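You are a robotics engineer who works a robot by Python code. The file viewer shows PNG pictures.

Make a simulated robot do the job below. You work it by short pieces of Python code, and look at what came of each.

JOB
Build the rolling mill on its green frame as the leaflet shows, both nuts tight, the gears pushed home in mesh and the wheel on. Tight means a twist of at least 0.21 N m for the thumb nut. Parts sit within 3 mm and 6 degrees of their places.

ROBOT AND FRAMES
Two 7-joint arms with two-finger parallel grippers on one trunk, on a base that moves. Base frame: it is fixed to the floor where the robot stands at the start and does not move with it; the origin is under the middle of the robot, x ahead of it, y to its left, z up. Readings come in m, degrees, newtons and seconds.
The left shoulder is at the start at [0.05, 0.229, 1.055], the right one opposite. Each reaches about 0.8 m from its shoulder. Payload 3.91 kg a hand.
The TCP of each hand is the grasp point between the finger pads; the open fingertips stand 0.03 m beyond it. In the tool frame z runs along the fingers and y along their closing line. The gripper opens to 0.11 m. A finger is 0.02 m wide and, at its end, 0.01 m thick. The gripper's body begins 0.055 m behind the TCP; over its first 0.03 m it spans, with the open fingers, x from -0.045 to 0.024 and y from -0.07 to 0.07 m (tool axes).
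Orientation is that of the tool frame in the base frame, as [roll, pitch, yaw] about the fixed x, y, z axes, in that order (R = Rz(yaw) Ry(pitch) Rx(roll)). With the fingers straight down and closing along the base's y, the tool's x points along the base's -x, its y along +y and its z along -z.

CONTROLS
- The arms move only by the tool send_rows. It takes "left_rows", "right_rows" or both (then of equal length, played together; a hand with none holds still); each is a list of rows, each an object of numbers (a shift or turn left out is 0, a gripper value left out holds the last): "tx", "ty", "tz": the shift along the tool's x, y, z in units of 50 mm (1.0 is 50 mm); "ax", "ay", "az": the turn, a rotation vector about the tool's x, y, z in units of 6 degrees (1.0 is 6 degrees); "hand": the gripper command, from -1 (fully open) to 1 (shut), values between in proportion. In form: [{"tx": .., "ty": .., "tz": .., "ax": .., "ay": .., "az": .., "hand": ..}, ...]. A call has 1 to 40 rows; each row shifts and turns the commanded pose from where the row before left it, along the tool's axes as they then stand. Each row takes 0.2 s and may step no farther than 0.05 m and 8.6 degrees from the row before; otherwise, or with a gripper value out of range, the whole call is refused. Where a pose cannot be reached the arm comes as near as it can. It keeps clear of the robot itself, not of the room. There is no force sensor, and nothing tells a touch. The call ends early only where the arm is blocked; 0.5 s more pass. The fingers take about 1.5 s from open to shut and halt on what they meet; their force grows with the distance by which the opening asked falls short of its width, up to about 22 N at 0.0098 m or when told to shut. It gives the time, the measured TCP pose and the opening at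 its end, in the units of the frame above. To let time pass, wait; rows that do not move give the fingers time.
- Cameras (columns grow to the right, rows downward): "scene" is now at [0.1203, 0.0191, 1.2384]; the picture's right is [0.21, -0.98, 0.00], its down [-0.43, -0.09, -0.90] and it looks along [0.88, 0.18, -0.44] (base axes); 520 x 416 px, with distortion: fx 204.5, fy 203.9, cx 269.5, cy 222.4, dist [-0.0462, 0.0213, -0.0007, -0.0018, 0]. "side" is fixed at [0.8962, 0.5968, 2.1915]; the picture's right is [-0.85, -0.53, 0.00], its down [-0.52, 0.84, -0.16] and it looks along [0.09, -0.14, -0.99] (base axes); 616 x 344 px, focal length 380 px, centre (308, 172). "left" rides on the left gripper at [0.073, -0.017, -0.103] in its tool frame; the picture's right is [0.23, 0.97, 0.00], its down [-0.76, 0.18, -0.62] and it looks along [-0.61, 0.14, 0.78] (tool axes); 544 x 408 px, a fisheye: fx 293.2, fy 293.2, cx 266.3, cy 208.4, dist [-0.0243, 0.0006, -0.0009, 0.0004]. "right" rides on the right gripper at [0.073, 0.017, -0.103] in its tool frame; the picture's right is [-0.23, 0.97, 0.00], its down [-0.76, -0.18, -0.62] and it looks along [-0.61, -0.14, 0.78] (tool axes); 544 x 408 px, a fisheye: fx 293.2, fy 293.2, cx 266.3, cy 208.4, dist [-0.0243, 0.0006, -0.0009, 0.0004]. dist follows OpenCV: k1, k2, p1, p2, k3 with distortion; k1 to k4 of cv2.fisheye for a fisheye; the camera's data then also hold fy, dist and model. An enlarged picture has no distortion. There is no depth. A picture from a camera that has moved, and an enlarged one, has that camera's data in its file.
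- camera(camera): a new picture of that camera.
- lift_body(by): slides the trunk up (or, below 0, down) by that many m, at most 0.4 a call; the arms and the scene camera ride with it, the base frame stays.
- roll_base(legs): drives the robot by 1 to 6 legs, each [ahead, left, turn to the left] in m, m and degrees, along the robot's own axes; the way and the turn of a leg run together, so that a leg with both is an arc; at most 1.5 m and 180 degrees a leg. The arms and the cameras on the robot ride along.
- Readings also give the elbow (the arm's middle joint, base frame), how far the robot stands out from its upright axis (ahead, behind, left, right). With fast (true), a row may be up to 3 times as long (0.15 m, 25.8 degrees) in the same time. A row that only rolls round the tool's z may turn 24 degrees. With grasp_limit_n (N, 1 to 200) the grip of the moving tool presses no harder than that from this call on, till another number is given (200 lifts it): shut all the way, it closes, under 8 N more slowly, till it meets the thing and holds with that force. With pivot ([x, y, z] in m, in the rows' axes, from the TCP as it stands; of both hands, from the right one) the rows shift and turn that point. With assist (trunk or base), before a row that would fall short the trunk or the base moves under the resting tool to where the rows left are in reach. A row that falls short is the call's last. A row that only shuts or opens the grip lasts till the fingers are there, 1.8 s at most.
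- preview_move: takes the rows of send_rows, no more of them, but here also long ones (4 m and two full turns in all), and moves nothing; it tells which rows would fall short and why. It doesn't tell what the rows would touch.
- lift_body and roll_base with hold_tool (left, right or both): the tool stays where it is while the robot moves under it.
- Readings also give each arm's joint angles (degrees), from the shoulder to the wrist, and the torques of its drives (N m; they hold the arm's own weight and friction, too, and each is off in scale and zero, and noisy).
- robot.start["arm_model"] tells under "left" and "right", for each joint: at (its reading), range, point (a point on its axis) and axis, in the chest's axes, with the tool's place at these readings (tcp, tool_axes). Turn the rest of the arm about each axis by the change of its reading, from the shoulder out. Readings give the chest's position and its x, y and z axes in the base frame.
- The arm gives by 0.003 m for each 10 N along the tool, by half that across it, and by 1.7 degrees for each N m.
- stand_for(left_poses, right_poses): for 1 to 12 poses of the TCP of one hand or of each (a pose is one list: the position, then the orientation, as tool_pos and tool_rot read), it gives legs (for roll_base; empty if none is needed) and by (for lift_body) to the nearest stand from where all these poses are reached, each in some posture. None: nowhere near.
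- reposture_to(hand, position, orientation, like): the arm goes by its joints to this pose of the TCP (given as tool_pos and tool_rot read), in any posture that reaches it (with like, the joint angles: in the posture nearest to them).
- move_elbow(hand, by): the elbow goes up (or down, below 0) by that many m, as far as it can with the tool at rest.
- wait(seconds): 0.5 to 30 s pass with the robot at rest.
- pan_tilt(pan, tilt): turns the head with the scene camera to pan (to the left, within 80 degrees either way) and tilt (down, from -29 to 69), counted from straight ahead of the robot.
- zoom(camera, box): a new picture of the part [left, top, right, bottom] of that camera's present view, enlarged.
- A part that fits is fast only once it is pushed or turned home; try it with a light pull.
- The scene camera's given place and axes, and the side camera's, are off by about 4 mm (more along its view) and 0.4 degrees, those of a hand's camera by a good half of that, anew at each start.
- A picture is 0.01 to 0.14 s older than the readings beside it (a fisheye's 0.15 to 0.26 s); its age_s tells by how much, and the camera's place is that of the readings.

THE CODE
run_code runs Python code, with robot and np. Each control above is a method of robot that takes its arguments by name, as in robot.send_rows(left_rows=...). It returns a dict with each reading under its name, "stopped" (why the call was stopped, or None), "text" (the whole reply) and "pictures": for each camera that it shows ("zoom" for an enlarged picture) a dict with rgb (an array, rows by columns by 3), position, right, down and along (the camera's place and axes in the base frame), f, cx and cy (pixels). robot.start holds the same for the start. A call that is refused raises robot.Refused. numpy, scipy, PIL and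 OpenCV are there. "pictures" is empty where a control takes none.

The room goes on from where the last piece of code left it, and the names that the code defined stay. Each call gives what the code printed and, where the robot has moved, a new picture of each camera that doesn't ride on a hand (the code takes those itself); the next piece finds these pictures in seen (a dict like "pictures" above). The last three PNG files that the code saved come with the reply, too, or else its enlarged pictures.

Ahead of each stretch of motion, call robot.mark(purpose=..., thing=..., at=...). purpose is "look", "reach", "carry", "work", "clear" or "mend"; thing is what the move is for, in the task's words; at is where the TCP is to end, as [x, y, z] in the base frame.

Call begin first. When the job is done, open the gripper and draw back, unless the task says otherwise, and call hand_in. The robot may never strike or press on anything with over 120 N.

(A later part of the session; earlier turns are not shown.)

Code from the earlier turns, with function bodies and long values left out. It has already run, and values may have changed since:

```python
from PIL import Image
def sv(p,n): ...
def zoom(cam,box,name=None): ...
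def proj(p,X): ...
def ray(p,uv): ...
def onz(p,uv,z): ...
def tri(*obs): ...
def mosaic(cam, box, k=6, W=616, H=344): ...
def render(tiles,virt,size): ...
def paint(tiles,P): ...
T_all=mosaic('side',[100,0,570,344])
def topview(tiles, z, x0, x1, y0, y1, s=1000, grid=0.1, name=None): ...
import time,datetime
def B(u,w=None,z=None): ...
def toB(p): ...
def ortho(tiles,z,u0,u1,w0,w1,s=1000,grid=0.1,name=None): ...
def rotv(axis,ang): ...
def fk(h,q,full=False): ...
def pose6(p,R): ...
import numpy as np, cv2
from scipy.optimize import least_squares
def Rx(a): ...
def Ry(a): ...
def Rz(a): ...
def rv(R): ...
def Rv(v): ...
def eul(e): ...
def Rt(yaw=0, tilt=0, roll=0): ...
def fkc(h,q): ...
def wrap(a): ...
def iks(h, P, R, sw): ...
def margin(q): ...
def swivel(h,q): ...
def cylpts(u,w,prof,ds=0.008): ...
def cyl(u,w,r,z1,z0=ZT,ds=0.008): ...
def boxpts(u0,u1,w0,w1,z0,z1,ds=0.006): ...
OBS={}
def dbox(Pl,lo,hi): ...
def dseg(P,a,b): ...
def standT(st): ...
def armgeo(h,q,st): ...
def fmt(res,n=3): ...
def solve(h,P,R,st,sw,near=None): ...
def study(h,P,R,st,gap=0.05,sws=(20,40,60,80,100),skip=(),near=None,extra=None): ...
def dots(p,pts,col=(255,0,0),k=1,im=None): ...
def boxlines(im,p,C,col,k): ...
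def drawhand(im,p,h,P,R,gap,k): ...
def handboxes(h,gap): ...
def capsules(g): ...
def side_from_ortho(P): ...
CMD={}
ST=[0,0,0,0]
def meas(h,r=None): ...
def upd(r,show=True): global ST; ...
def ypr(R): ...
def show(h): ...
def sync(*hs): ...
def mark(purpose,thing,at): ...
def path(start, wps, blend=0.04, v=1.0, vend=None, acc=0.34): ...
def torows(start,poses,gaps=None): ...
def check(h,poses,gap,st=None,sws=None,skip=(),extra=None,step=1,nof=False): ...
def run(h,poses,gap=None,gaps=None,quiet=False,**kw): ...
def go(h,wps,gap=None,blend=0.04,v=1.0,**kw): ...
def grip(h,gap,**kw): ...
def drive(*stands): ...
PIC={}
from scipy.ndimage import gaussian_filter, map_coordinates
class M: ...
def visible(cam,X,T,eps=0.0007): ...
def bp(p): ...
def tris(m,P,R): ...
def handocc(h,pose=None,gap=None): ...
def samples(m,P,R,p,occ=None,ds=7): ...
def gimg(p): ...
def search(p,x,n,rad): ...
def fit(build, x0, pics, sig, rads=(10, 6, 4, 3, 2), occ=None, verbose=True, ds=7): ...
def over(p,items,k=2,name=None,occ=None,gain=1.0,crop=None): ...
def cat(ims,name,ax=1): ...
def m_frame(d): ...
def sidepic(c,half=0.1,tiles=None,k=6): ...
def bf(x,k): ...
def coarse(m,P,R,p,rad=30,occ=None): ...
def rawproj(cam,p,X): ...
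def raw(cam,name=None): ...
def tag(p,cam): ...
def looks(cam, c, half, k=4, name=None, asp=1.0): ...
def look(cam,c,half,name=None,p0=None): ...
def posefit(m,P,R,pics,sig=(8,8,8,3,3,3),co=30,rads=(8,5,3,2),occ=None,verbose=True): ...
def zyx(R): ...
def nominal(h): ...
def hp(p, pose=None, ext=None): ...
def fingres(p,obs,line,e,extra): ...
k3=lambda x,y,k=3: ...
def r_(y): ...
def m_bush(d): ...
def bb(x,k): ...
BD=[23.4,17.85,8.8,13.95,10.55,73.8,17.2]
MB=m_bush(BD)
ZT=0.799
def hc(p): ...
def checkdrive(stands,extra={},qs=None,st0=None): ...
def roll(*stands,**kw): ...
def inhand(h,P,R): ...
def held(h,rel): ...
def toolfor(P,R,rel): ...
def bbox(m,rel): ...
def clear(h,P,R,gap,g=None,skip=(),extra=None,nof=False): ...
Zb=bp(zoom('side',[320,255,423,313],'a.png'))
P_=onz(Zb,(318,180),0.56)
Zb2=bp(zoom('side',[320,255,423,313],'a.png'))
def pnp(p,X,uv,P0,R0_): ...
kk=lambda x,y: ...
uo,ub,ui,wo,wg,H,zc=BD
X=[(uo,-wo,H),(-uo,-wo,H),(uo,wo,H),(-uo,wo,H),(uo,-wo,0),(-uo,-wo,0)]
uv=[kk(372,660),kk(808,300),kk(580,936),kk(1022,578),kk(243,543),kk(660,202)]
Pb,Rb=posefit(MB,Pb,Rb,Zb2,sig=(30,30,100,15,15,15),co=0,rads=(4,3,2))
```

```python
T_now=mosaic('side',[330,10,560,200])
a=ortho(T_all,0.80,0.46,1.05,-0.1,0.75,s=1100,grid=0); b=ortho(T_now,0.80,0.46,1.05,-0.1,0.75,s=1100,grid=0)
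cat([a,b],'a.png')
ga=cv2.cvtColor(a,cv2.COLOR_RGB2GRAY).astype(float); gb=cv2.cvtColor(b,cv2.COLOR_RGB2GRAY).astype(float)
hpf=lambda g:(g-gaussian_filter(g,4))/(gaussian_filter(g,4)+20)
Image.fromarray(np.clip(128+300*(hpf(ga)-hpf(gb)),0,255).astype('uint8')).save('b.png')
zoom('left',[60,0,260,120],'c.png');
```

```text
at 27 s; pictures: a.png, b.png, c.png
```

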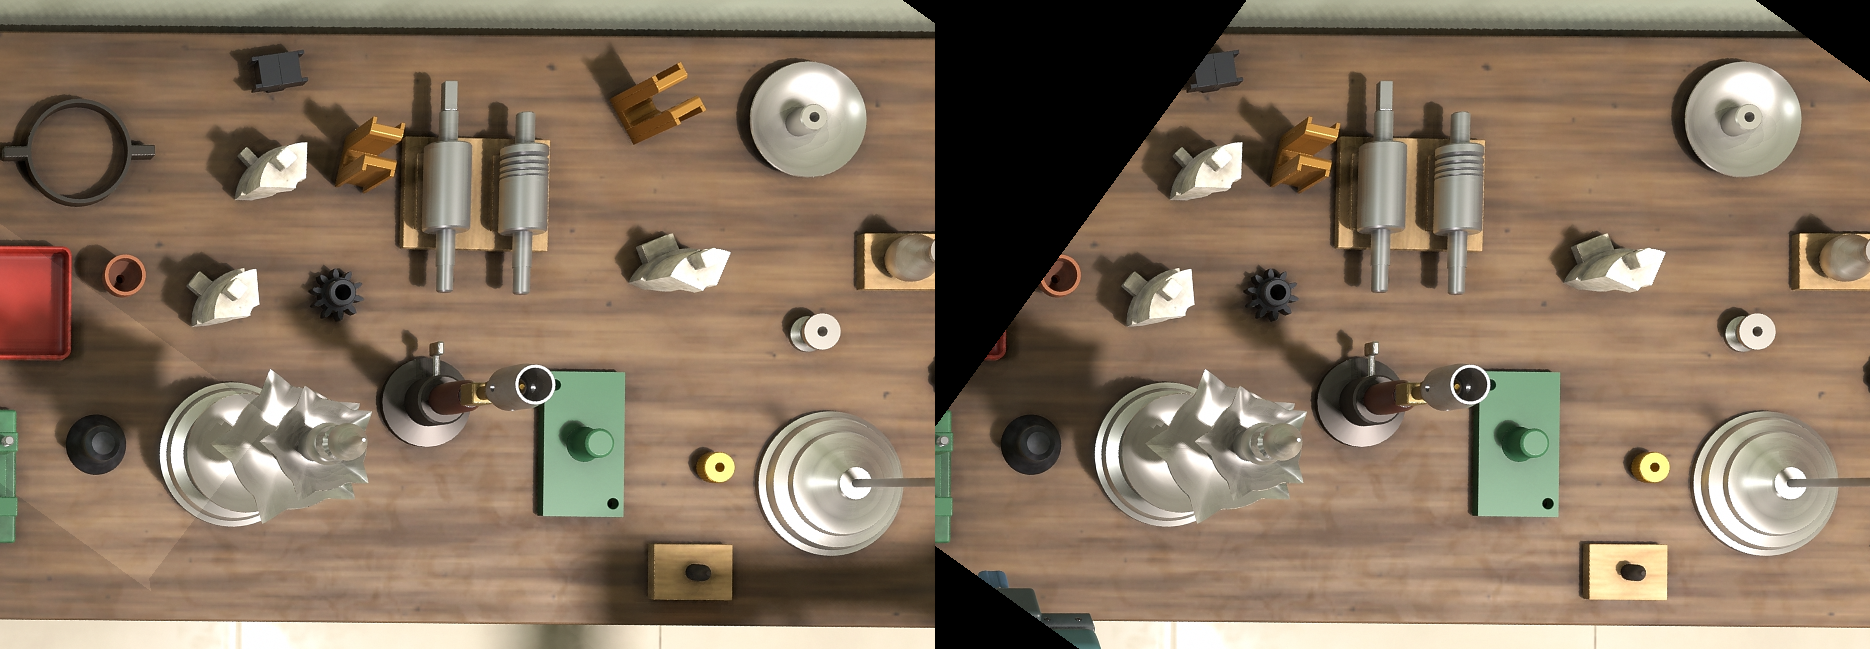

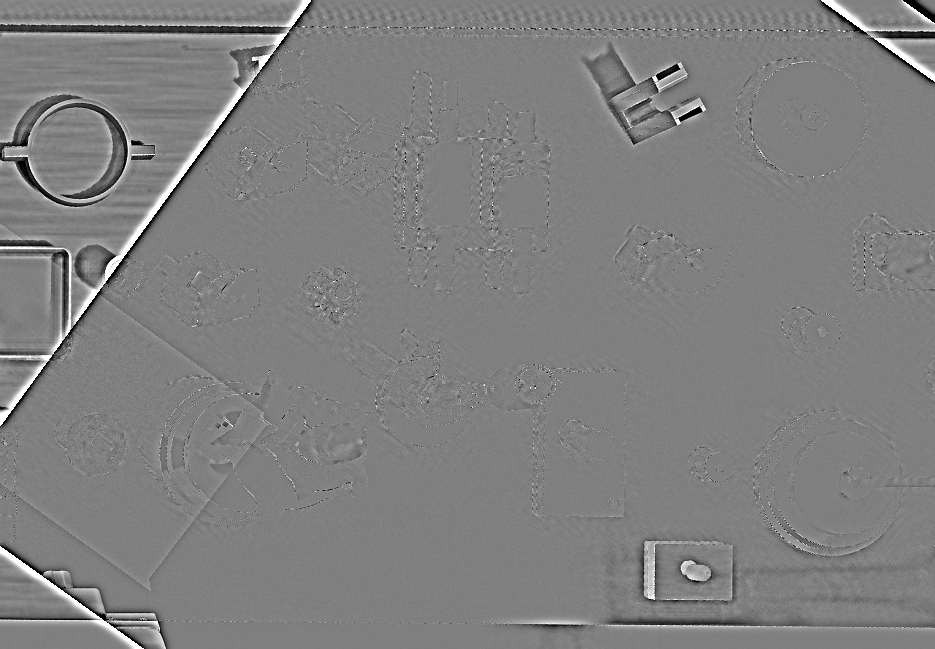

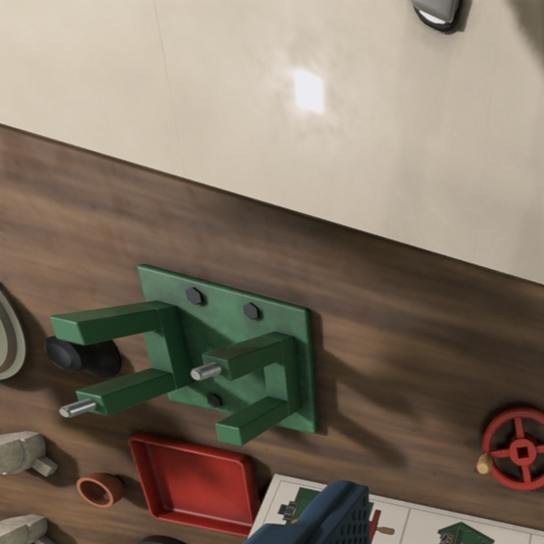

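```python
bD=np.array([.2835,.7945,.572]); yaw=91.6
Rg=Rt(yaw,45); Pg=bD+Rz(yaw)@[-.004,0,.0738-.016]; pre=Pg-Rg[:,2]*.06+[0,0,.04]
ps=path(CMD['right'],[(np.array([.43,.66,.98]),Rt(35,25)),(np.array([.33,.68,.82]),Rt(80,35)),(pre,Rg,.7)],blend=.08)
check('right',ps,.05,sws=(60,90,120))
print(robot.preview_move(right_rows=torows(CMD['right'],ps+path((pre,Rg),[(Pg,Rg)])))['text'])
```

```text
sw 60 rows 17 margin 6 qend [ -28   24   -5   88   72  -66 -113] | f-@3/lamp 125, f+@2/frame 126, flange@14/table 155, f-@5/bell 201
  sw 90 rows 17 margin 6 qend [ -21   43  -32   88   92  -45 -109] | f-@3/lamp 125, f+@2/frame 126, flange@14/table 155, f-@5/bell 201
  sw 120 rows 17 margin -112 qend [-176  124  107   88  122  -25 -120] | f-@3/lamp 125, f+@2/frame 126, flange@14/table 155, f-@5/bell 201
right hand would fall short: row 19, 20, 21, 22 (row 19: the arm would meet the robot's body; short by 0.022 m and 0.0 degrees; no clear posture reaches the last pose from here; it does with the base 0.071 m ahead and 0.071 to the left; with assist the robot looks for a place from which the rows are in reach)
at 27 s; pictures: scene, side
```

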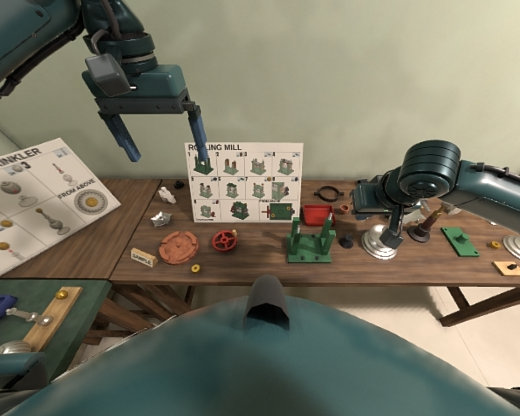

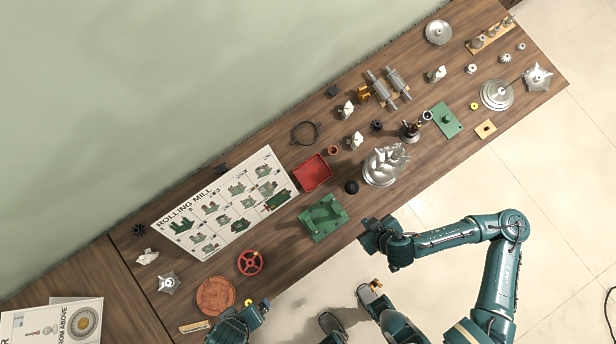

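```python
def prev(h,poses,gap=None,start=None):
    rows=torows(start or CMD[h],poses,[gap]*len(poses) if gap is not None else None)
    return robot.preview_move(**{h+'_rows':rows})['text']
import re
def probe(h,via,A,Bp,n=20,gap=None):
    ps=via+[(A[0]+(Bp[0]-A[0])*t,Bp[1]) for t in np.linspace(0,1,n+1)]
    t=prev(h,ps,gap); m=re.search(r'\(row (\d+): ([^;]*);',t)
    if not m: return None,t
    i=int(m.group(1))-1; return ps[min(i,len(ps)-1)][0],'%d:%s'%(i-len(via),m.group(2))
via=[(np.array([.43,.66,.98]),Rt(35,25)),(np.array([.33,.68,.84]),Rt(80,25))]
for tilt in (0,15,30,45,60):
    Rg=Rt(91.6,tilt); p=bD+Rz(91.6)@[-.004,0,0]
    print(tilt,probe('right',via,(p+[0,0,.14],Rg),(p+[0,0,.04],Rg),gap=.045))
for u in (.28,.32,.36,.40):
    Rg=Rt(91.6,0); p=np.array([u,.79,.572])
    print(u,probe('right',via,(p+[0,0,.14],Rg),(p+[0,0,-.06],Rg),gap=.045))
```

```text
0 (array([0.2836, 0.7905, 0.712 ]), "0:the arm would meet the robot's body")
15 (array([0.2836, 0.7905, 0.712 ]), "0:the arm would meet the robot's body")
30 (array([0.2836, 0.7905, 0.712 ]), "0:the arm would meet the robot's body")
45 (array([0.2836, 0.7905, 0.712 ]), "0:the arm would meet the robot's body")
60 (array([0.2836, 0.7905, 0.712 ]), "0:the arm would meet the robot's body")
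0.28 (array([0.28 , 0.79 , 0.712]), "0:the arm would meet the robot's body")
0.32 (array([0.32 , 0.79 , 0.712]), "0:the arm would meet the robot's body")
0.36 (array([0.36 , 0.79 , 0.512]), '20:the arm is stretched')
0.4 (array([0.4  , 0.79 , 0.522]), '19:the arm is stretched')
at 27 s; pictures: scene, side
```

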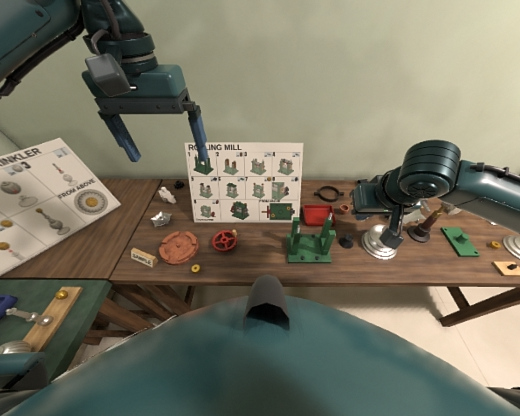

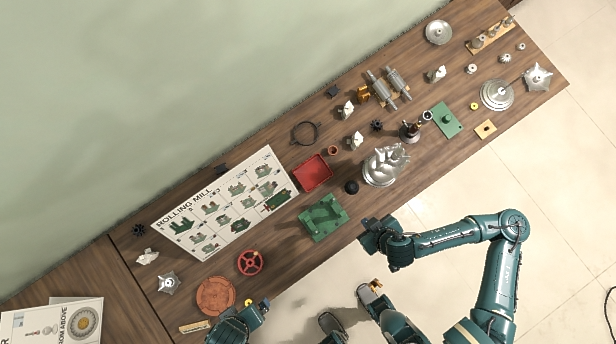

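```python
via=[(np.array([.46,.70,.95]),Rt(0,0)),(np.array([.42,.76,.85]),Rt(0,-35))]
for w in (.793,.72,.88):
  for z in (.52,.56,.60,.63,.66,.70,.75,.80,.9):
    Rg=Rt(0,-45); r=probe('right',via+[(np.array([.40,w,z]),Rg)],(np.array([.38,w,z]),Rg),(np.array([.20,w,z]),Rg),n=30,gap=0.0)
    print(w,z,None if r[0] is None else np.round(r[0]+Rg[:,2]*.03-[ST[0],ST[1],0],3),r[1][:50])
```

```text
0.793 0.52 [ 0.265 -0.163  0.499] -1:the arm is stretched
0.793 0.56 [ 0.265 -0.163  0.539] -1:the arm is stretched
0.793 0.6 [ 0.265 -0.163  0.579] -1:the arm is stretched
0.793 0.63 [ 0.265 -0.163  0.609] -1:the arm is stretched
0.793 0.66 [ 0.265 -0.163  0.639] -1:the arm is stretched
0.793 0.7 [ 0.161 -0.163  0.679] 14:the arm would meet the robot's body
0.793 0.75 [ 0.161 -0.163  0.729] 14:the arm would meet the robot's body
0.793 0.8 [ 0.161 -0.163  0.779] 14:the arm would meet the robot's body
0.793 0.9 [ 0.107 -0.163  0.879] 23:the arm would meet the robot's body
0.72 0.52 [ 0.265 -0.236  0.499] -1:joint 4 at its end (1 is at the shoulder)
0.72 0.56 [ 0.265 -0.236  0.539] -1:the arm is stretched
0.72 0.6 [ 0.265 -0.236  0.579] -1:the arm is stretched
0.72 0.63 [ 0.265 -0.236  0.609] -1:the arm is stretched
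0.72 0.66 [ 0.107 -0.236  0.639] 23:the arm would meet the robot's body
0.72 0.7 [ 0.113 -0.236  0.679] 22:the arm would meet the robot's body
0.72 0.75 [ 0.101 -0.236  0.729] 24:the arm would meet the robot's body
0.72 0.8 None every row is in reach
0.72 0.9 None every row is in reach
0.88 0.52 [ 0.265 -0.076  0.499] -1:the arm is stretched
0.88 0.56 [ 0.265 -0.076  0.539] -1:the arm is stretched
0.88 0.6 [ 0.265 -0.076  0.579] -1:the arm is stretched
0.88 0.63 [ 0.265 -0.076  0.609] -1:the arm is stretched
0.88 0.66 [ 0.265 -0.076  0.639] -1:joint 4 at its end (1 is at the shoulder)
0.88 0.7 [ 0.161 -0.076  0.679] 14:the arm would meet the robot's body
0.88 0.75 [ 0.161 -0.076  0.729] 14:the arm would meet the robot's body
0.88 0.8 [ 0.161 -0.076  0.779] 14:the arm would meet the robot's body
0.88 0.9 [ 0.101 -0.076  0.879] 24:the arm would meet the robot's body
at 27 s; pictures: scene, side
```

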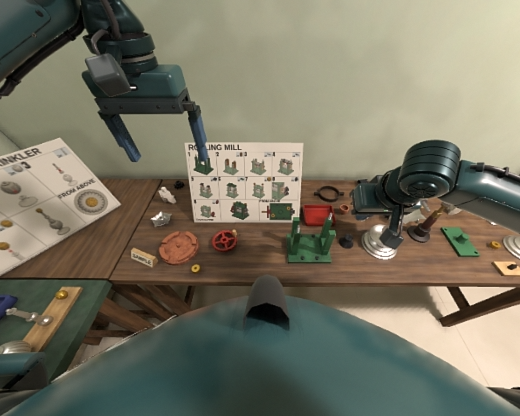

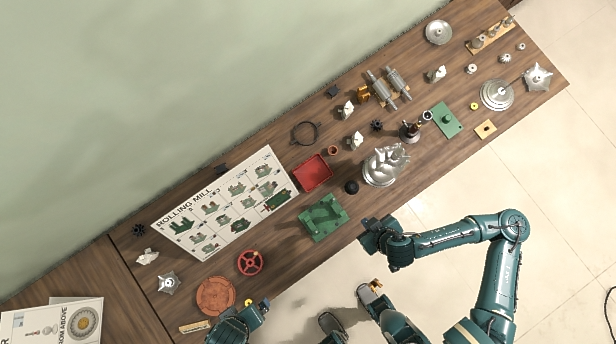

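```python
def gD(b,yaw,tilt=40):
    Rg=Rt(yaw-90,-tilt); cr=b+Rz(yaw-90)@[.0123,0,.0738-.022]; return cr-Rg[:,2]*.0115,Rg
Pg,Rg=gD(np.array([.2835,.7945,.572]),91.6); pre=Pg+[.008,0,.075]
ps=path(CMD['right'],[(np.array([.40,.76,.98]),Rt(0,-10)),(np.array([.325,.79,.84]),Rt(1.6,-35)),(pre,Rg,.7)],blend=.08)
check('right',ps+[(Pg,Rg)],.065,sws=(60,90))
print(prev('right',ps+path((pre,Rg),[(Pg,Rg)]),.068))
print(probe('right',ps,(Pg+[.01,0,0],Rg),(Pg-[.02,0,0],Rg),n=15,gap=.068),Pg)
print(probe('right',ps,(Pg+[0,0,0],Rg),(Pg-[0,0,.045],Rg),n=15,gap=.068),Pg)
```

```text
sw 60 rows 16 margin 5 qend [ 21  15 -73  48  62 -78  30] | wrist@15/table 12, wrist@14/frame 83, f-@0/lamp 134, wrist@14/bell 173
  sw 90 rows 16 margin 11 qend [  33   16 -104   48   89  -66   34] | wrist@15/table 12, wrist@14/frame 82, f-@0/lamp 134, wrist@14/bell 172
every row is in reach
(array([0.2972, 0.795 , 0.6326]), "8:the arm would meet the robot's body") [0.3032 0.795  0.6326]
(array([0.3032, 0.795 , 0.5996]), "11:the arm would meet the robot's body") [0.3032 0.795  0.6326]
at 27 s; pictures: scene, side
```

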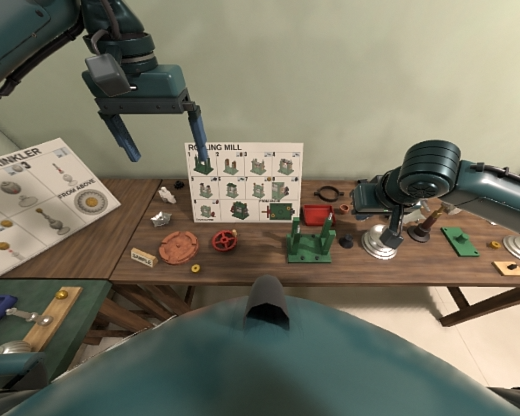

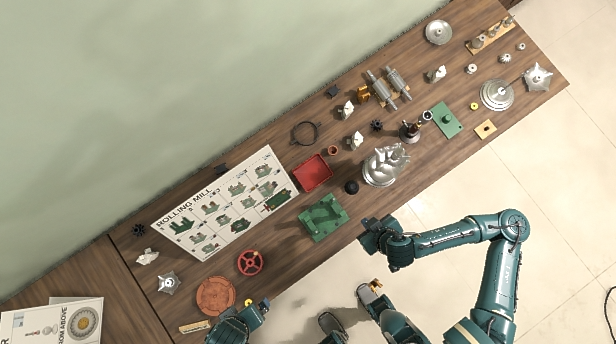

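```python
Pg,Rg=gD(np.array([.2835,.7945,.572]),91.6,37); pre=Pg+[.008,0,.07]
ps=path(CMD['right'],[(np.array([.40,.76,.98]),Rt(0,-10)),(np.array([.322,.79,.84]),Rt(1.6,-33)),(pre,Rg,.6)],blend=.08,v=.8)
t=prev('right',ps+path((pre,Rg),[(Pg,Rg)]),.07); print(t); check('right',ps+[(Pg,Rg)],.07,sws=(75,))
if t.startswith('every'):
    mark('mend','bronze bush',Pg); run('right',ps,gap=.072); time.sleep(.5)
    PIC['h5']=look('right',bD+[0,0,.04],0.06)
    Pb,Rb=posefit(MB,bD,Rz(91.6),hc(PIC['h5']),co=60,rads=(14,8,5,3,2)); print(Pb,zyx(Rb)); over(hc(PIC['h5']),[(MB,Pb,Rb)],2,'a.png')
```

```text
every row is in reach
  sw 75 rows 18 margin 11 qend [ 27  19 -89  53  73 -70  36] | wrist@17/table 19, wrist@16/frame 90, f-@0/lamp 132, wrist@16/bell 179
t 31.2 stand [ 0.1119  0.9536  1.2828 -0.1   ]
right P [0.3123 0.7932 0.7008] yaw,tilt,roll [  1.6 -36.7  -0.3] gap 0.0718 q [ 28.4  28.7 -84.9  75.1  69.8 -78.8  46.5] sw 73 | meas-cmd mm [ 1.6 -1.8 -2.2] deg [-0.23 -0.31  0.18]
   torq [7.58, 1.78, 3.6, 3.29, 0.57, -0.3, 0.04]
fit [-1.14 -0.18 -3.54  0.33  0.55 -0.03] 
 sd [0.09 0.2  0.37 0.17 0.08 0.12] ['n213 med0.29']
[0.2834 0.7976 0.568 ] [91.57 -0.35  0.54]
at 31 s; pictures: scene, side, a.png
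```

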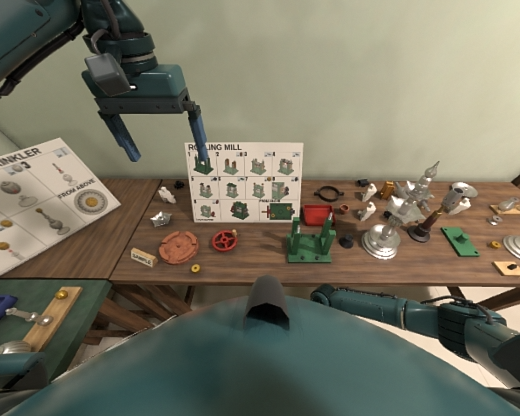

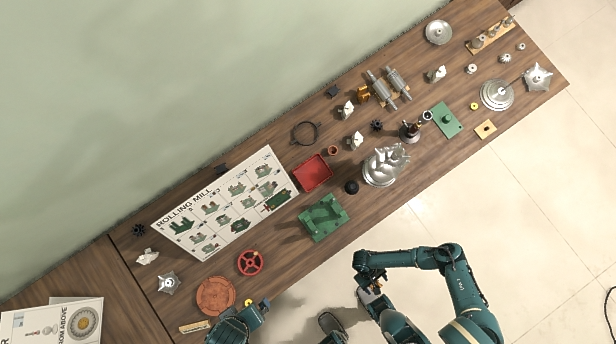

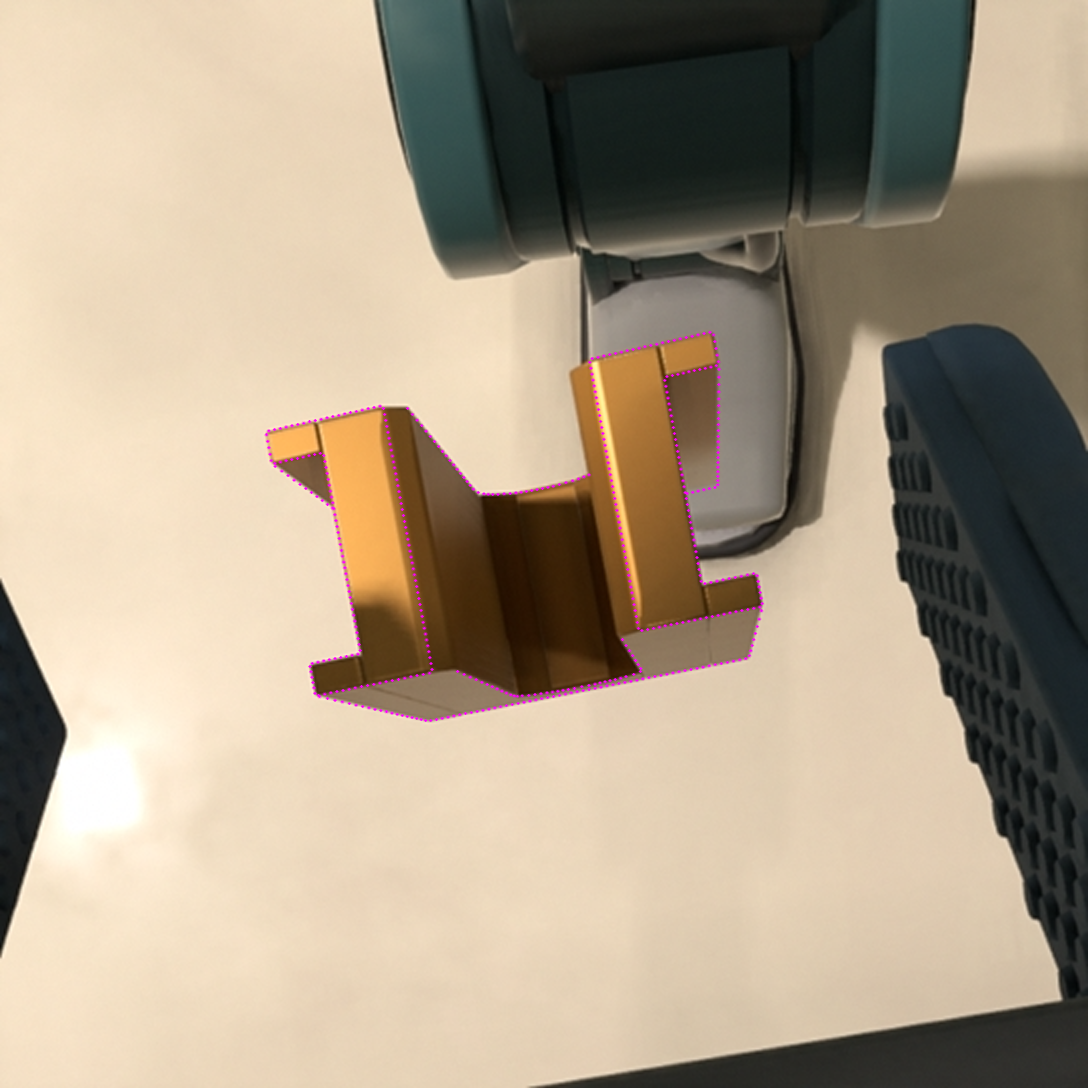

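```python
Pg,Rg=gD(Pb,91.57,37)
ps=path(CMD['right'],[(Pg,Rg)],v=.45); t=prev('right',ps,.066); print(t)
if t.startswith('every'):
    mark('mend','bronze bush',Pg); run('right',ps,gap=.066); time.sleep(.5)
    PIC['h6']=look('right',Pb+[0,0,.04],0.055)
    P2,R2=posefit(MB,Pb,Rb,hc(PIC['h6']),co=20); print(P2,zyx(R2),inhand('right',P2,R2)); over(hc(PIC['h6']),[(MB,P2,R2)],1,'a.png')
    if abs(inhand('right',P2,R2)[0][1])<.003:
        grip('right',0); REL=inhand('right',P2,R2)
        P,R=CMD['right']; go('right',[(P+[.003,0,.03],R)],v=.3); time.sleep(.5)
        PIC['h7']=look('right',held('right',REL)[0]+[0,0,.04],0.055)
        P3,R3=posefit(MB,*held('right',REL),hc(PIC['h7']),co=20); REL=inhand('right',P3,R3); print(REL,zyx(R3)); over(hc(PIC['h7']),[(MB,P3,R3)],1,'b.png')
```

```text
every row is in reach
t 32.7 stand [ 0.1119  0.9536  1.2828 -0.1   ]
right P [0.3046 0.7977 0.629 ] yaw,tilt,roll [  1.6 -37.   -0.4] gap 0.0663 q [ 24.6  17.5 -84.4  51.   69.4 -71.3  34.7] sw 70 | meas-cmd mm [ 2.  -0.4  0. ] deg [-0.32 -0.01  0.27]
   torq [8.22, 0.5, 2.32, 2.68, 0.39, -0.42, 0.03]
fit [ 0.05 -0.11  0.17 -0.03 -0.35 -0.01] 
 sd [0.09 0.13 0.22 0.11 0.09 0.12] ['n260 med0.51']
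[0.2851 0.7973 0.5683] [91.55 -0.31  0.19] (array([-0.0226, -0.0004,  0.059 ]), array([[ 0.003 ,  0.8006,  0.5991],
       [ 1.    ,  0.0002, -0.0054],
       [-0.0045,  0.5991, -0.8006]]))
right P [0.305  0.7952 0.6273] yaw,tilt,roll [  1.6 -36.9  -0.6] gap 0.0466 q [ 24.6  17.4 -84.5  50.8  69.2 -71.4  34.9] sw 70 | meas-cmd mm [ 2.4 -3.  -1.7] deg [-0.48 -0.11  0.39]
   torq [7.86, -2.26, 2.82, 3.08, 1.07, -0.13, -0.02]
t 35.0 stand [ 0.1121  0.9535  1.2828 -0.1   ]
right P [0.3078 0.7974 0.6571] yaw,tilt,roll [  1.6 -36.8  -0.4] gap 0.0466 q [ 25.6  22.5 -84.1  62.2  68.4 -74.8  40.4] sw 70 | meas-cmd mm [ 2.2 -0.7 -1.9] deg [-0.31 -0.21  0.27]
   torq [8.8, 0.85, 3.64, 3.69, 1.18, -0.89, 0.06]
fit [ 0.19 -0.32  1.16 -0.44  0.24  0.22] 
 sd [0.09 0.2  0.22 0.17 0.09 0.11] ['n225 med0.39']
(array([-0.0217, -0.0004,  0.0583]), array([[ 0.0015,  0.8033,  0.5956],
       [ 1.    , -0.0035,  0.0022],
       [ 0.0038,  0.5956, -0.8033]])) [91.77  0.12  0.44]
at 35 s; pictures: scene, side, a.png, b.png
```

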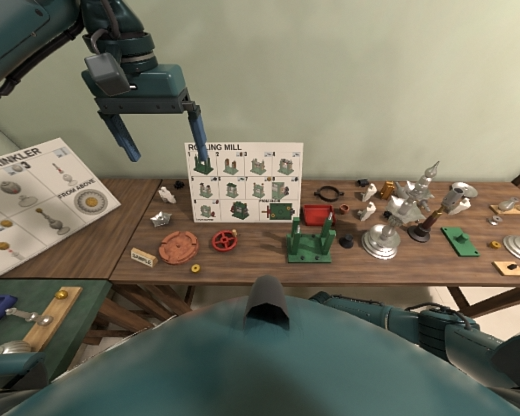

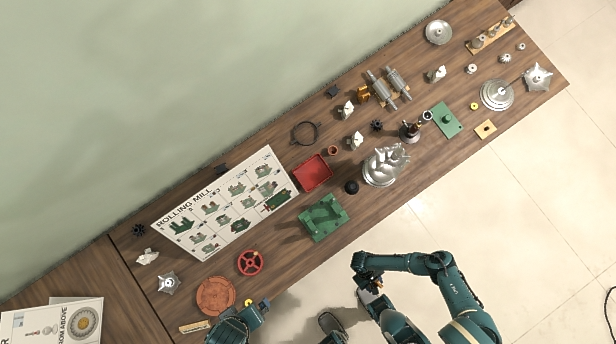

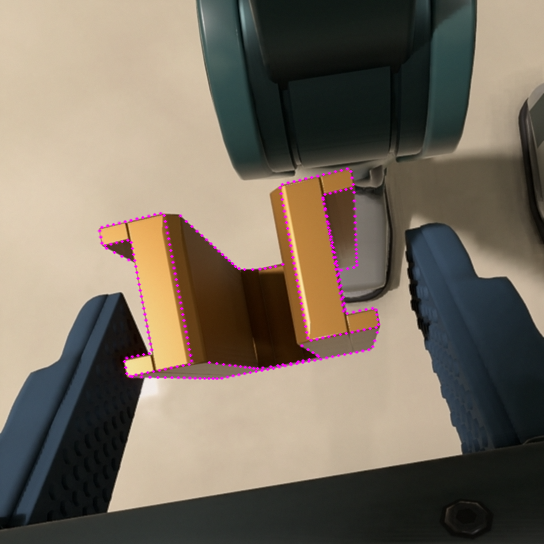

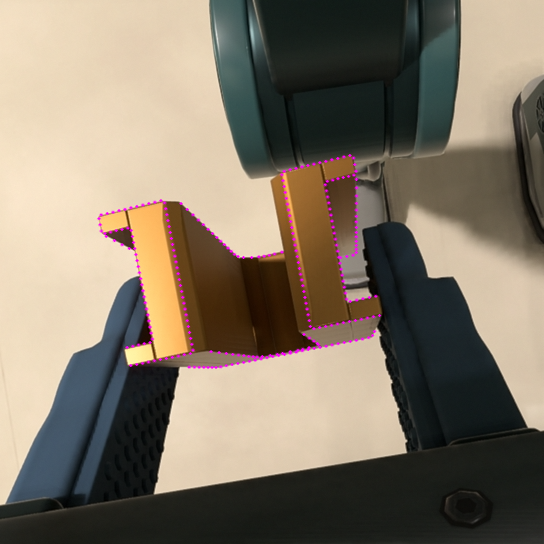

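```python
spot=np.array([.565,.985,ZT]); Ps,Rs=toolfor(spot+[0,0,.012],Rz(180),REL); print(Ps,ypr(Rs))
P,R=CMD['right']
ps=path(CMD['right'],[(np.array([.325,.80,.80]),R,.6),(np.array([.37,.88,.95]),Rt(20,-33),.7),(Ps+[-.02,0,.07],Rt(80,-36),.7),(Ps,Rs,.4)],blend=.07)
check('right',ps,.047,extra=bbox(MB,REL),sws=(60,80)); t=prev('right',ps); print(t)
if t.startswith('every'):
    mark('mend','bronze bush',Ps); run('right',ps); time.sleep(.5)
    PIC['h8']=look('right',held('right',REL)[0]+[0,0,.04],0.055)
    P3,R3=posefit(MB,*held('right',REL),hc(PIC['h8']),co=20); REL=inhand('right',P3,R3); print(REL,P3,zyx(R3)); over(hc(PIC['h8']),[(MB,P3,R3)],1,'b.png'); raw('right','a.png')
```

```text
[0.5648 1.0023 0.8708] [ 89.89 -36.56   0.16]
  sw 60 row 24 out of reach
  sw 60 rows 26 margin -8 qend [  58  -31  -82   19   37 -103  -33] | wrist@0/table 16, part@23/frame 83, f-@23/leaflet 164, elbow@11/lamp 165
  sw 80 row 24 out of reach
  sw 80 rows 26 margin -8 qend [  62  -31  -99   19   58 -101  -30] | wrist@0/table 15, part@23/frame 83, elbow@10/lamp 157, f-@23/leaflet 164
right hand would fall short: row 23, 24, 25, 26 (row 23: joint 2 at its end (1 is at the shoulder); short by 0.007 m and 1.0 degrees; the last pose is in reach with the trunk moved by -0.1 m; with assist the robot looks for a place from which the rows are in reach)
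at 35 s; pictures: scene, side
```

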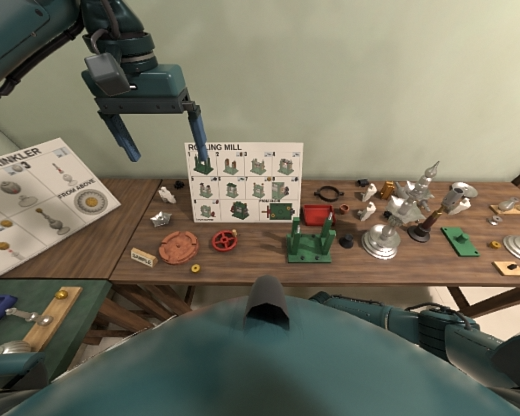

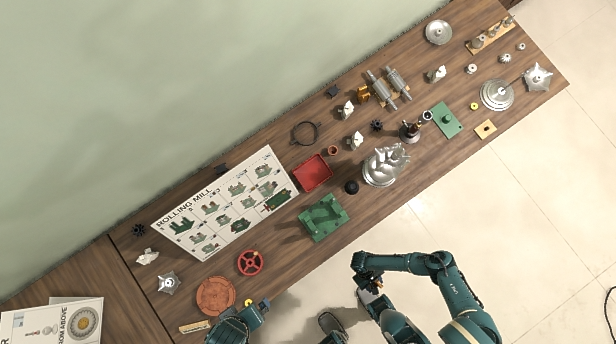

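```python
def evalpose(h,P,R,st,gap,sws=(60,80),extra=None,skip=(),near=None):
    c=9;m=999
    for sw in sws:
        q=solve(h,P,R,st,sw,near)
        if q is None: return -9,-99
        m=min(m,margin(q),q[3]-20); c=min(c,min(d for d,k,o in clear(h,P,R,gap,armgeo(h,q,st),skip,extra) if o!='table' or k[0] not in 'fp' or k in('fore','flange')))
    return c,m
out=[]
for u in (.535,.56):
  for w in (.66,.70,.93,.96,.99):
    for dy in (-90,-70,-50,50,70,90):
        sp=np.array([u,w,ZT]); Ps,Rs=toolfor(sp,Rz(90+dy),REL); a=evalpose('right',Ps,Rs,ST,.07,extra=bbox(MB,REL))
        y2=dy-90 if dy>0 else dy+90; b=evalpose('right',sp+Rz(y2)@[-.004,0,.058],Rt(y2,45),ST,.05)
        out.append((min(a[0],b[0]),u,w,dy,np.round(a,3),np.round(b,3)))
for o_ in sorted([o_ for o_ in out if o_[4][1]>5 and o_[5][1]>5],key=lambda x:-x[0])[:10]: print(o_)
```

```text
(np.float64(0.022163664823577), 0.535, 0.93, 70, array([0.022, 5.312]), array([ 0.029, 20.846]))
(np.float64(0.020939797328181353), 0.535, 0.93, 90, array([0.027, 6.027]), array([ 0.021, 35.412]))
(np.float64(0.012945668992885035), 0.56, 0.93, 90, array([0.027, 7.08 ]), array([ 0.013, 38.845]))
(np.float64(0.011295407454891944), 0.535, 0.99, -90, array([ 0.011, 30.727]), array([ 0.069, 28.54 ]))
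(np.float64(0.0069504690004772995), 0.535, 0.7, -90, array([ 0.007, 39.433]), array([ 0.021, 32.195]))
(np.float64(0.00481105478098421), 0.535, 0.66, -90, array([ 0.005, 35.918]), array([ 0.05 , 33.318]))
(np.float64(0.0033187395057381677), 0.56, 0.99, -50, array([ 0.003, 25.986]), array([ 0.048, 44.522]))
(np.float64(0.0017403204554229806), 0.535, 0.99, -50, array([ 0.002, 31.81 ]), array([ 0.064, 43.153]))
(np.float64(-0.0015276059588356997), 0.56, 0.99, -90, array([-0.002, 36.871]), array([ 0.067, 28.658]))
(np.float64(-0.003872978501266819), 0.535, 0.96, -90, array([-0.004, 34.598]), array([ 0.041, 34.168]))
at 35 s; pictures: none, as the robot has not moved
```

```python
spot=np.array([.535,1.02,ZT]); Ps,Rs=toolfor(spot+[0,0,.010],Rz(0),REL); print(Ps,ypr(Rs))
P,R=CMD['right']
ps=path(CMD['right'],[(np.array([.325,.81,.80]),Rt(-5,-37),.6),(np.array([.37,.93,.93]),Rt(-40,-37),.7),(Ps+[-.025,0,.055],Rt(-88,-36.5),.7),(Ps,Rs,.4)],blend=.07)
check('right',ps,.047,extra=bbox(MB,REL),sws=(60,80)); t=prev('right',ps); print(t)
if t.startswith('every'):
    mark('mend','bronze bush',Ps); run('right',ps); time.sleep(.5)
    PIC['h8']=look('right',held('right',REL)[0]+[0,0,.04],0.055)
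    P3,R3=posefit(MB,*held('right',REL),hc(PIC['h8']),co=20); REL=inhand('right',P3,R3); print(REL,P3,zyx(R3)); over(hc(PIC['h8']),[(MB,P3,R3)],1,'b.png'); raw('right','a.png')
```

```text
[0.5352 1.0027 0.8688] [-90.11 -36.56   0.16]
  sw 60 rows 24 margin 23 qend [ 44  19 -74  83  69 -53 141] | part@23/table 10, wrist@23/frame 28, elbow@20/lamp 171, wrist@1/bell 180
  sw 80 rows 24 margin 21 qend [ 57  20 -94  83  81 -40 146] | part@23/table 10, wrist@23/frame 28, elbow@21/lamp 156, wrist@1/bell 180
every row is in reach
t 40.2 stand [ 0.1122  0.9536  1.2832 -0.1   ]
right P [0.5368 1.0011 0.8693] yaw,tilt,roll [-89.9 -36.    0.1] gap 0.0466 q [ 34.6  15.9 -59.7  83.2  61.1 -61.9 136.5] sw 46 | meas-cmd mm [ 1.6 -1.7  0.5] deg [-0.56  0.04  0.24]
   torq [14.44, -3.31, 6.4, 6.71, 0.94, 0.72, 0.03]
fit [-0.01 -0.18 -0.02 -0.12 -0.05  0.05] 
 sd [0.25 0.09 0.22 0.08 0.21 0.12] ['n224 med0.50']
(array([-0.0219, -0.0004,  0.0582]), array([[ 0.0026,  0.802 ,  0.5973],
       [ 1.    , -0.0043,  0.0013],
       [ 0.0036,  0.5973, -0.802 ]])) [0.535  1.0198 0.809 ] [ 0.05 -0.05 -0.12]
at 40 s; pictures: scene, side, b.png, a.png
```

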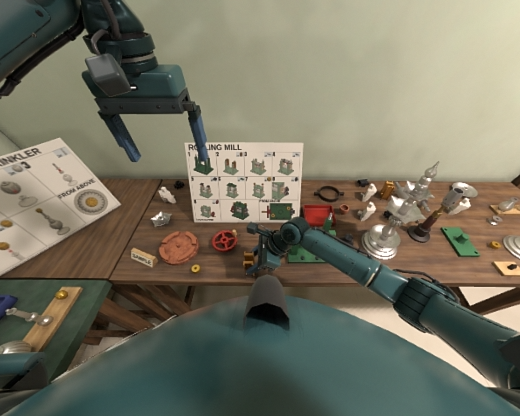

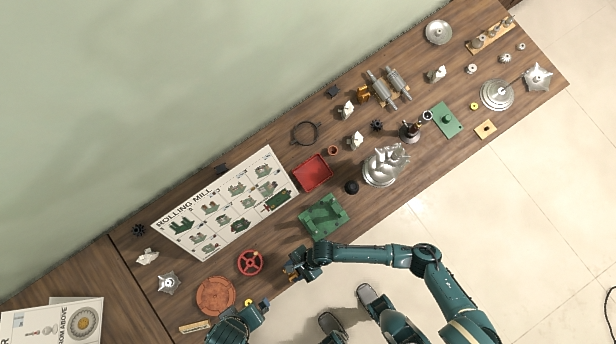

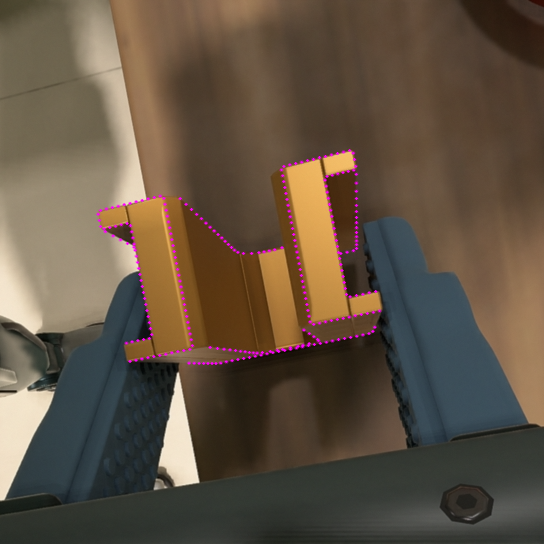

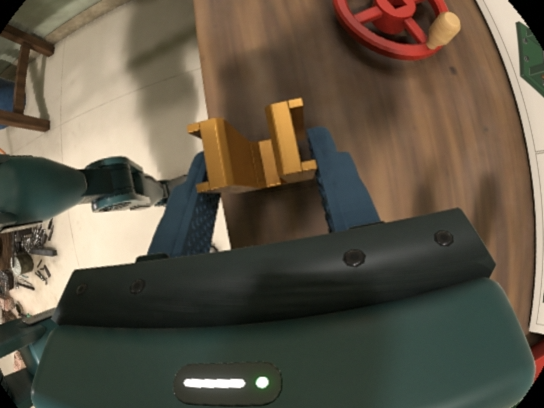

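```python
P,R=CMD['right']; mark('mend','bronze bush',P-[0,0,.0105])
go('right',[(P-[0,0,.0105],R)],v=.15)
PIC['h9']=look('right',held('right',REL)[0]+[0,0,.04],0.055)
grip('right',.068); time.sleep(.4)
PIC['h9']=look('right',held('right',REL)[0]+[0,0,.04],0.055)
Pb,Rb=posefit(MB,*held('right',REL),hc(PIC['h9']),co=20); print(Pb,zyx(Rb))
def gB(b,yaw,tilt=45,du=-.004,dz=-.015): return b+Rz(yaw)@[du,0,.0738+dz],Rt(yaw,tilt)
Pg,Rg=gB(Pb,zyx(Rb)[0]); pre=Pg-Rg[:,2]*.045+[0,0,.02]; P,R=CMD['right']
ps=path(CMD['right'],[(P+[-.003,0,.062],Rt(-88,-32),.6),(np.array([.51,1.015,.945]),Rt(-40,5)),(pre,Rg,.8)],blend=.04)
OBS['tmp']=boxpts(Pb[0]-.0234,Pb[0]+.0234,Pb[1]-.014,Pb[1]+.014,ZT,ZT+.074,.004)
check('right',ps,.066,sws=(40,60),skip=('table',)); print(prev('right',ps+path((pre,Rg),[(Pg,Rg)])))
```

```text
t 41.0 stand [ 0.1121  0.9536  1.2833 -0.1   ]
right P [0.5371 1.0005 0.8583] yaw,tilt,roll [-90.  -36.4   0.2] gap 0.0466 q [ 33.9  15.4 -59.8  81.5  61.1 -60.5 135. ] sw 45 | meas-cmd mm [ 1.9 -2.2  0. ] deg [-0.16 -0.04  0.08]
   torq [11.83, -1.96, 5.3, 5.71, 0.81, 0.38, -0.03]
right P [0.5364 1.0004 0.8573] yaw,tilt,roll [-90.  -36.4   0.2] gap 0.0678 q [ 33.8  15.6 -59.7  81.4  61.2 -60.4 134.7] sw 46 | meas-cmd mm [ 1.2 -2.4 -1. ] deg [-0.16 -0.04  0.08]
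   torq [12.65, -1.77, 5.03, 4.9, 0.55, 0.39, 0.02]
fit [-0.38  0.21  0.89  0.53  0.3  -0.01] 
 sd [0.21 0.09 0.21 0.09 0.18 0.11] ['n222 med0.46']
[0.535  1.0207 0.7993] [0.04 0.25 0.41]
  sw 40 rows 21 margin 8 qend [ 32   4 -82  98 -12 -92  81] | f+@1/tmp 8, wrist@0/frame 26, flange@0/table 133, f+@1/leaflet 174
  sw 60 rows 21 margin 16 qend [ 47   4 -97  98   2 -93  97] | f+@1/tmp 8, wrist@0/frame 26, flange@0/table 133, elbow@3/lamp 163
every row is in reach
at 42 s; pictures: scene, side, 215_zoom.png, 218_zoom.png
```

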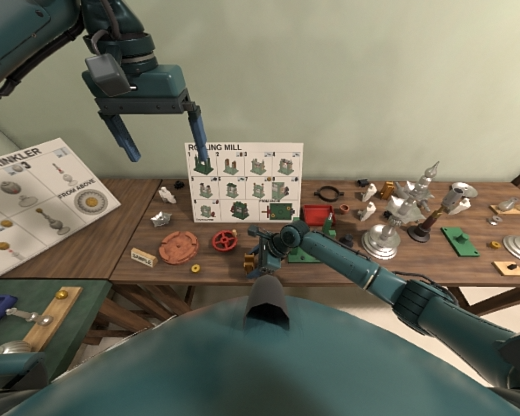

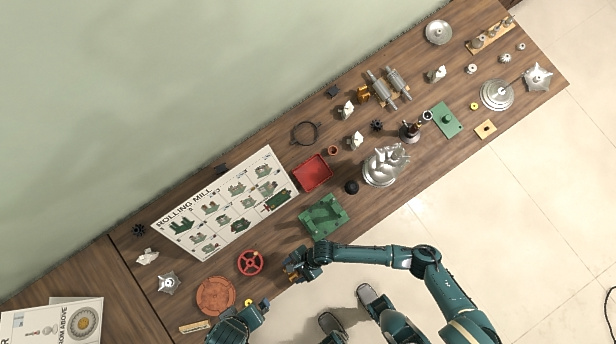

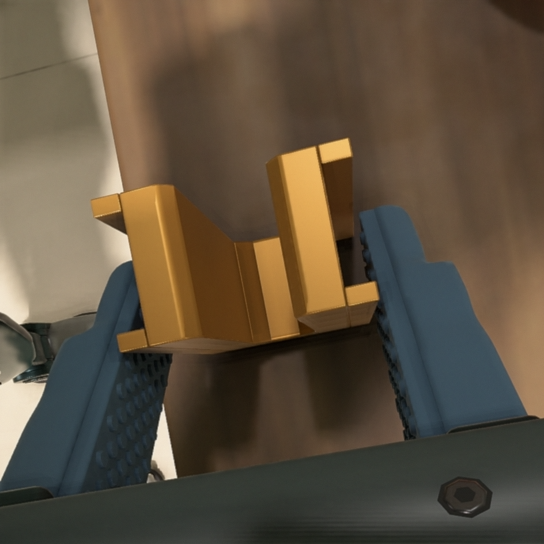

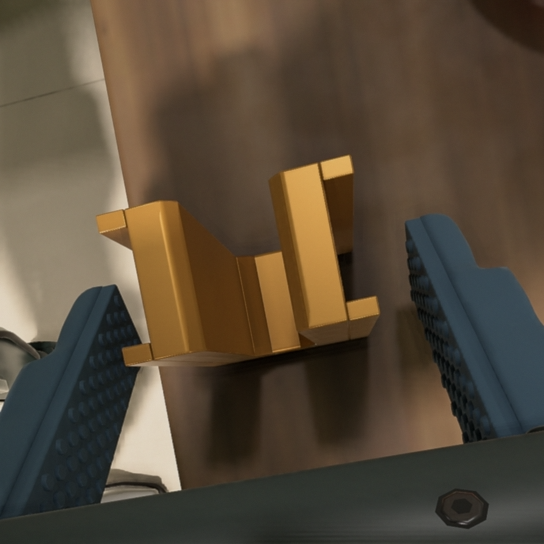

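```python
def nopic(): Image.fromarray(np.zeros((8,8,3),'uint8')).save('z.png')
def see(cam,m,P,R,half=.055,off=(0,0,.04),co=25,name=None,k=1,occ=None,sig=(8,8,8,3,3,3),rads=(8,5,3,2),gain=1.0):
    time.sleep(.4); p=look(cam,P+R@np.array(off),half); PIC['last']=p; q=hc(p) if cam in CMD else p
    P2,R2=posefit(m,P,R,q,sig=sig,co=co,occ=occ,rads=rads); print('  pose',P2,zyx(R2))
    if name: over(q,[(m,P2,R2)],k,name,occ=occ,gain=gain)
    else: nopic()
    return P2,R2
mark('mend','bronze bush',Pg)
n=len(ps); run('right',ps,gaps=[.068 if i<n-8 else .068-.018*(i-n+9)/8 for i in range(n)])
Pb,Rb=see('right',MB,Pb,Rb,name='a.png')
Pg,Rg=gB(Pb,zyx(Rb)[0]); go('right',[(Pg,Rg)],v=.45)
P2,R2=see('right',MB,Pb,Rb,name='b.png'); print(inhand('right',P2,R2))
```

```text
t 46.7 stand [ 0.1119  0.9536  1.2829 -0.1   ]
right P [0.5001 1.0199 0.9077] yaw,tilt,roll [ 0.2 45.3 -0.1] gap 0.0499 q [  64.6   -0.2 -114.    98.1   17.7  -90.2  115.3] sw 85 | meas-cmd mm [ 0.9 -0.7 -2.2] deg [-0.07 -0.3   0.09]
   torq [11.69, -3.02, 6.24, 2.07, -0.92, -0.24, -0.03]
fit [ 0.67 -0.2  -0.41 -0.38  0.08  0.02] 
 sd [0.17 0.05 0.13 0.06 0.16 0.11] ['n460 med0.32']
  pose [0.5357 1.0183 0.8017] [0.06 0.33 0.04]
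t 48.1 stand [ 0.1119  0.9536  1.2829 -0.1   ]
right P [0.5331 1.0177 0.8588] yaw,tilt,roll [ 0.4 45.1 -0.1] gap 0.0499 q [  60.7   -0.6 -115.5   86.3   14.4  -80.4  113.8] sw 86 | meas-cmd mm [ 1.4 -0.6 -1.7] deg [-0.07 -0.1   0.27]
   torq [12.92, -2.83, 6.3, 2.08, -0.74, -0.25, 0.01]
fit [ 0.88 -0.06 -0.34  0.09 -0.01  0.01] 
 sd [0.14 0.05 0.06 0.06 0.17 0.1 ] ['n470 med0.34']
  pose [0.5364 1.0182 0.8001] [0.06 0.32 0.13]
(array([ 0.0393, -0.0001,  0.046 ]), array([[-0.7031, -0.0016, -0.7111],
       [ 0.0001,  1.    , -0.0023],
       [ 0.7111, -0.0017, -0.7031]]))
at 48 s; pictures: scene, side, a.png, b.png
```

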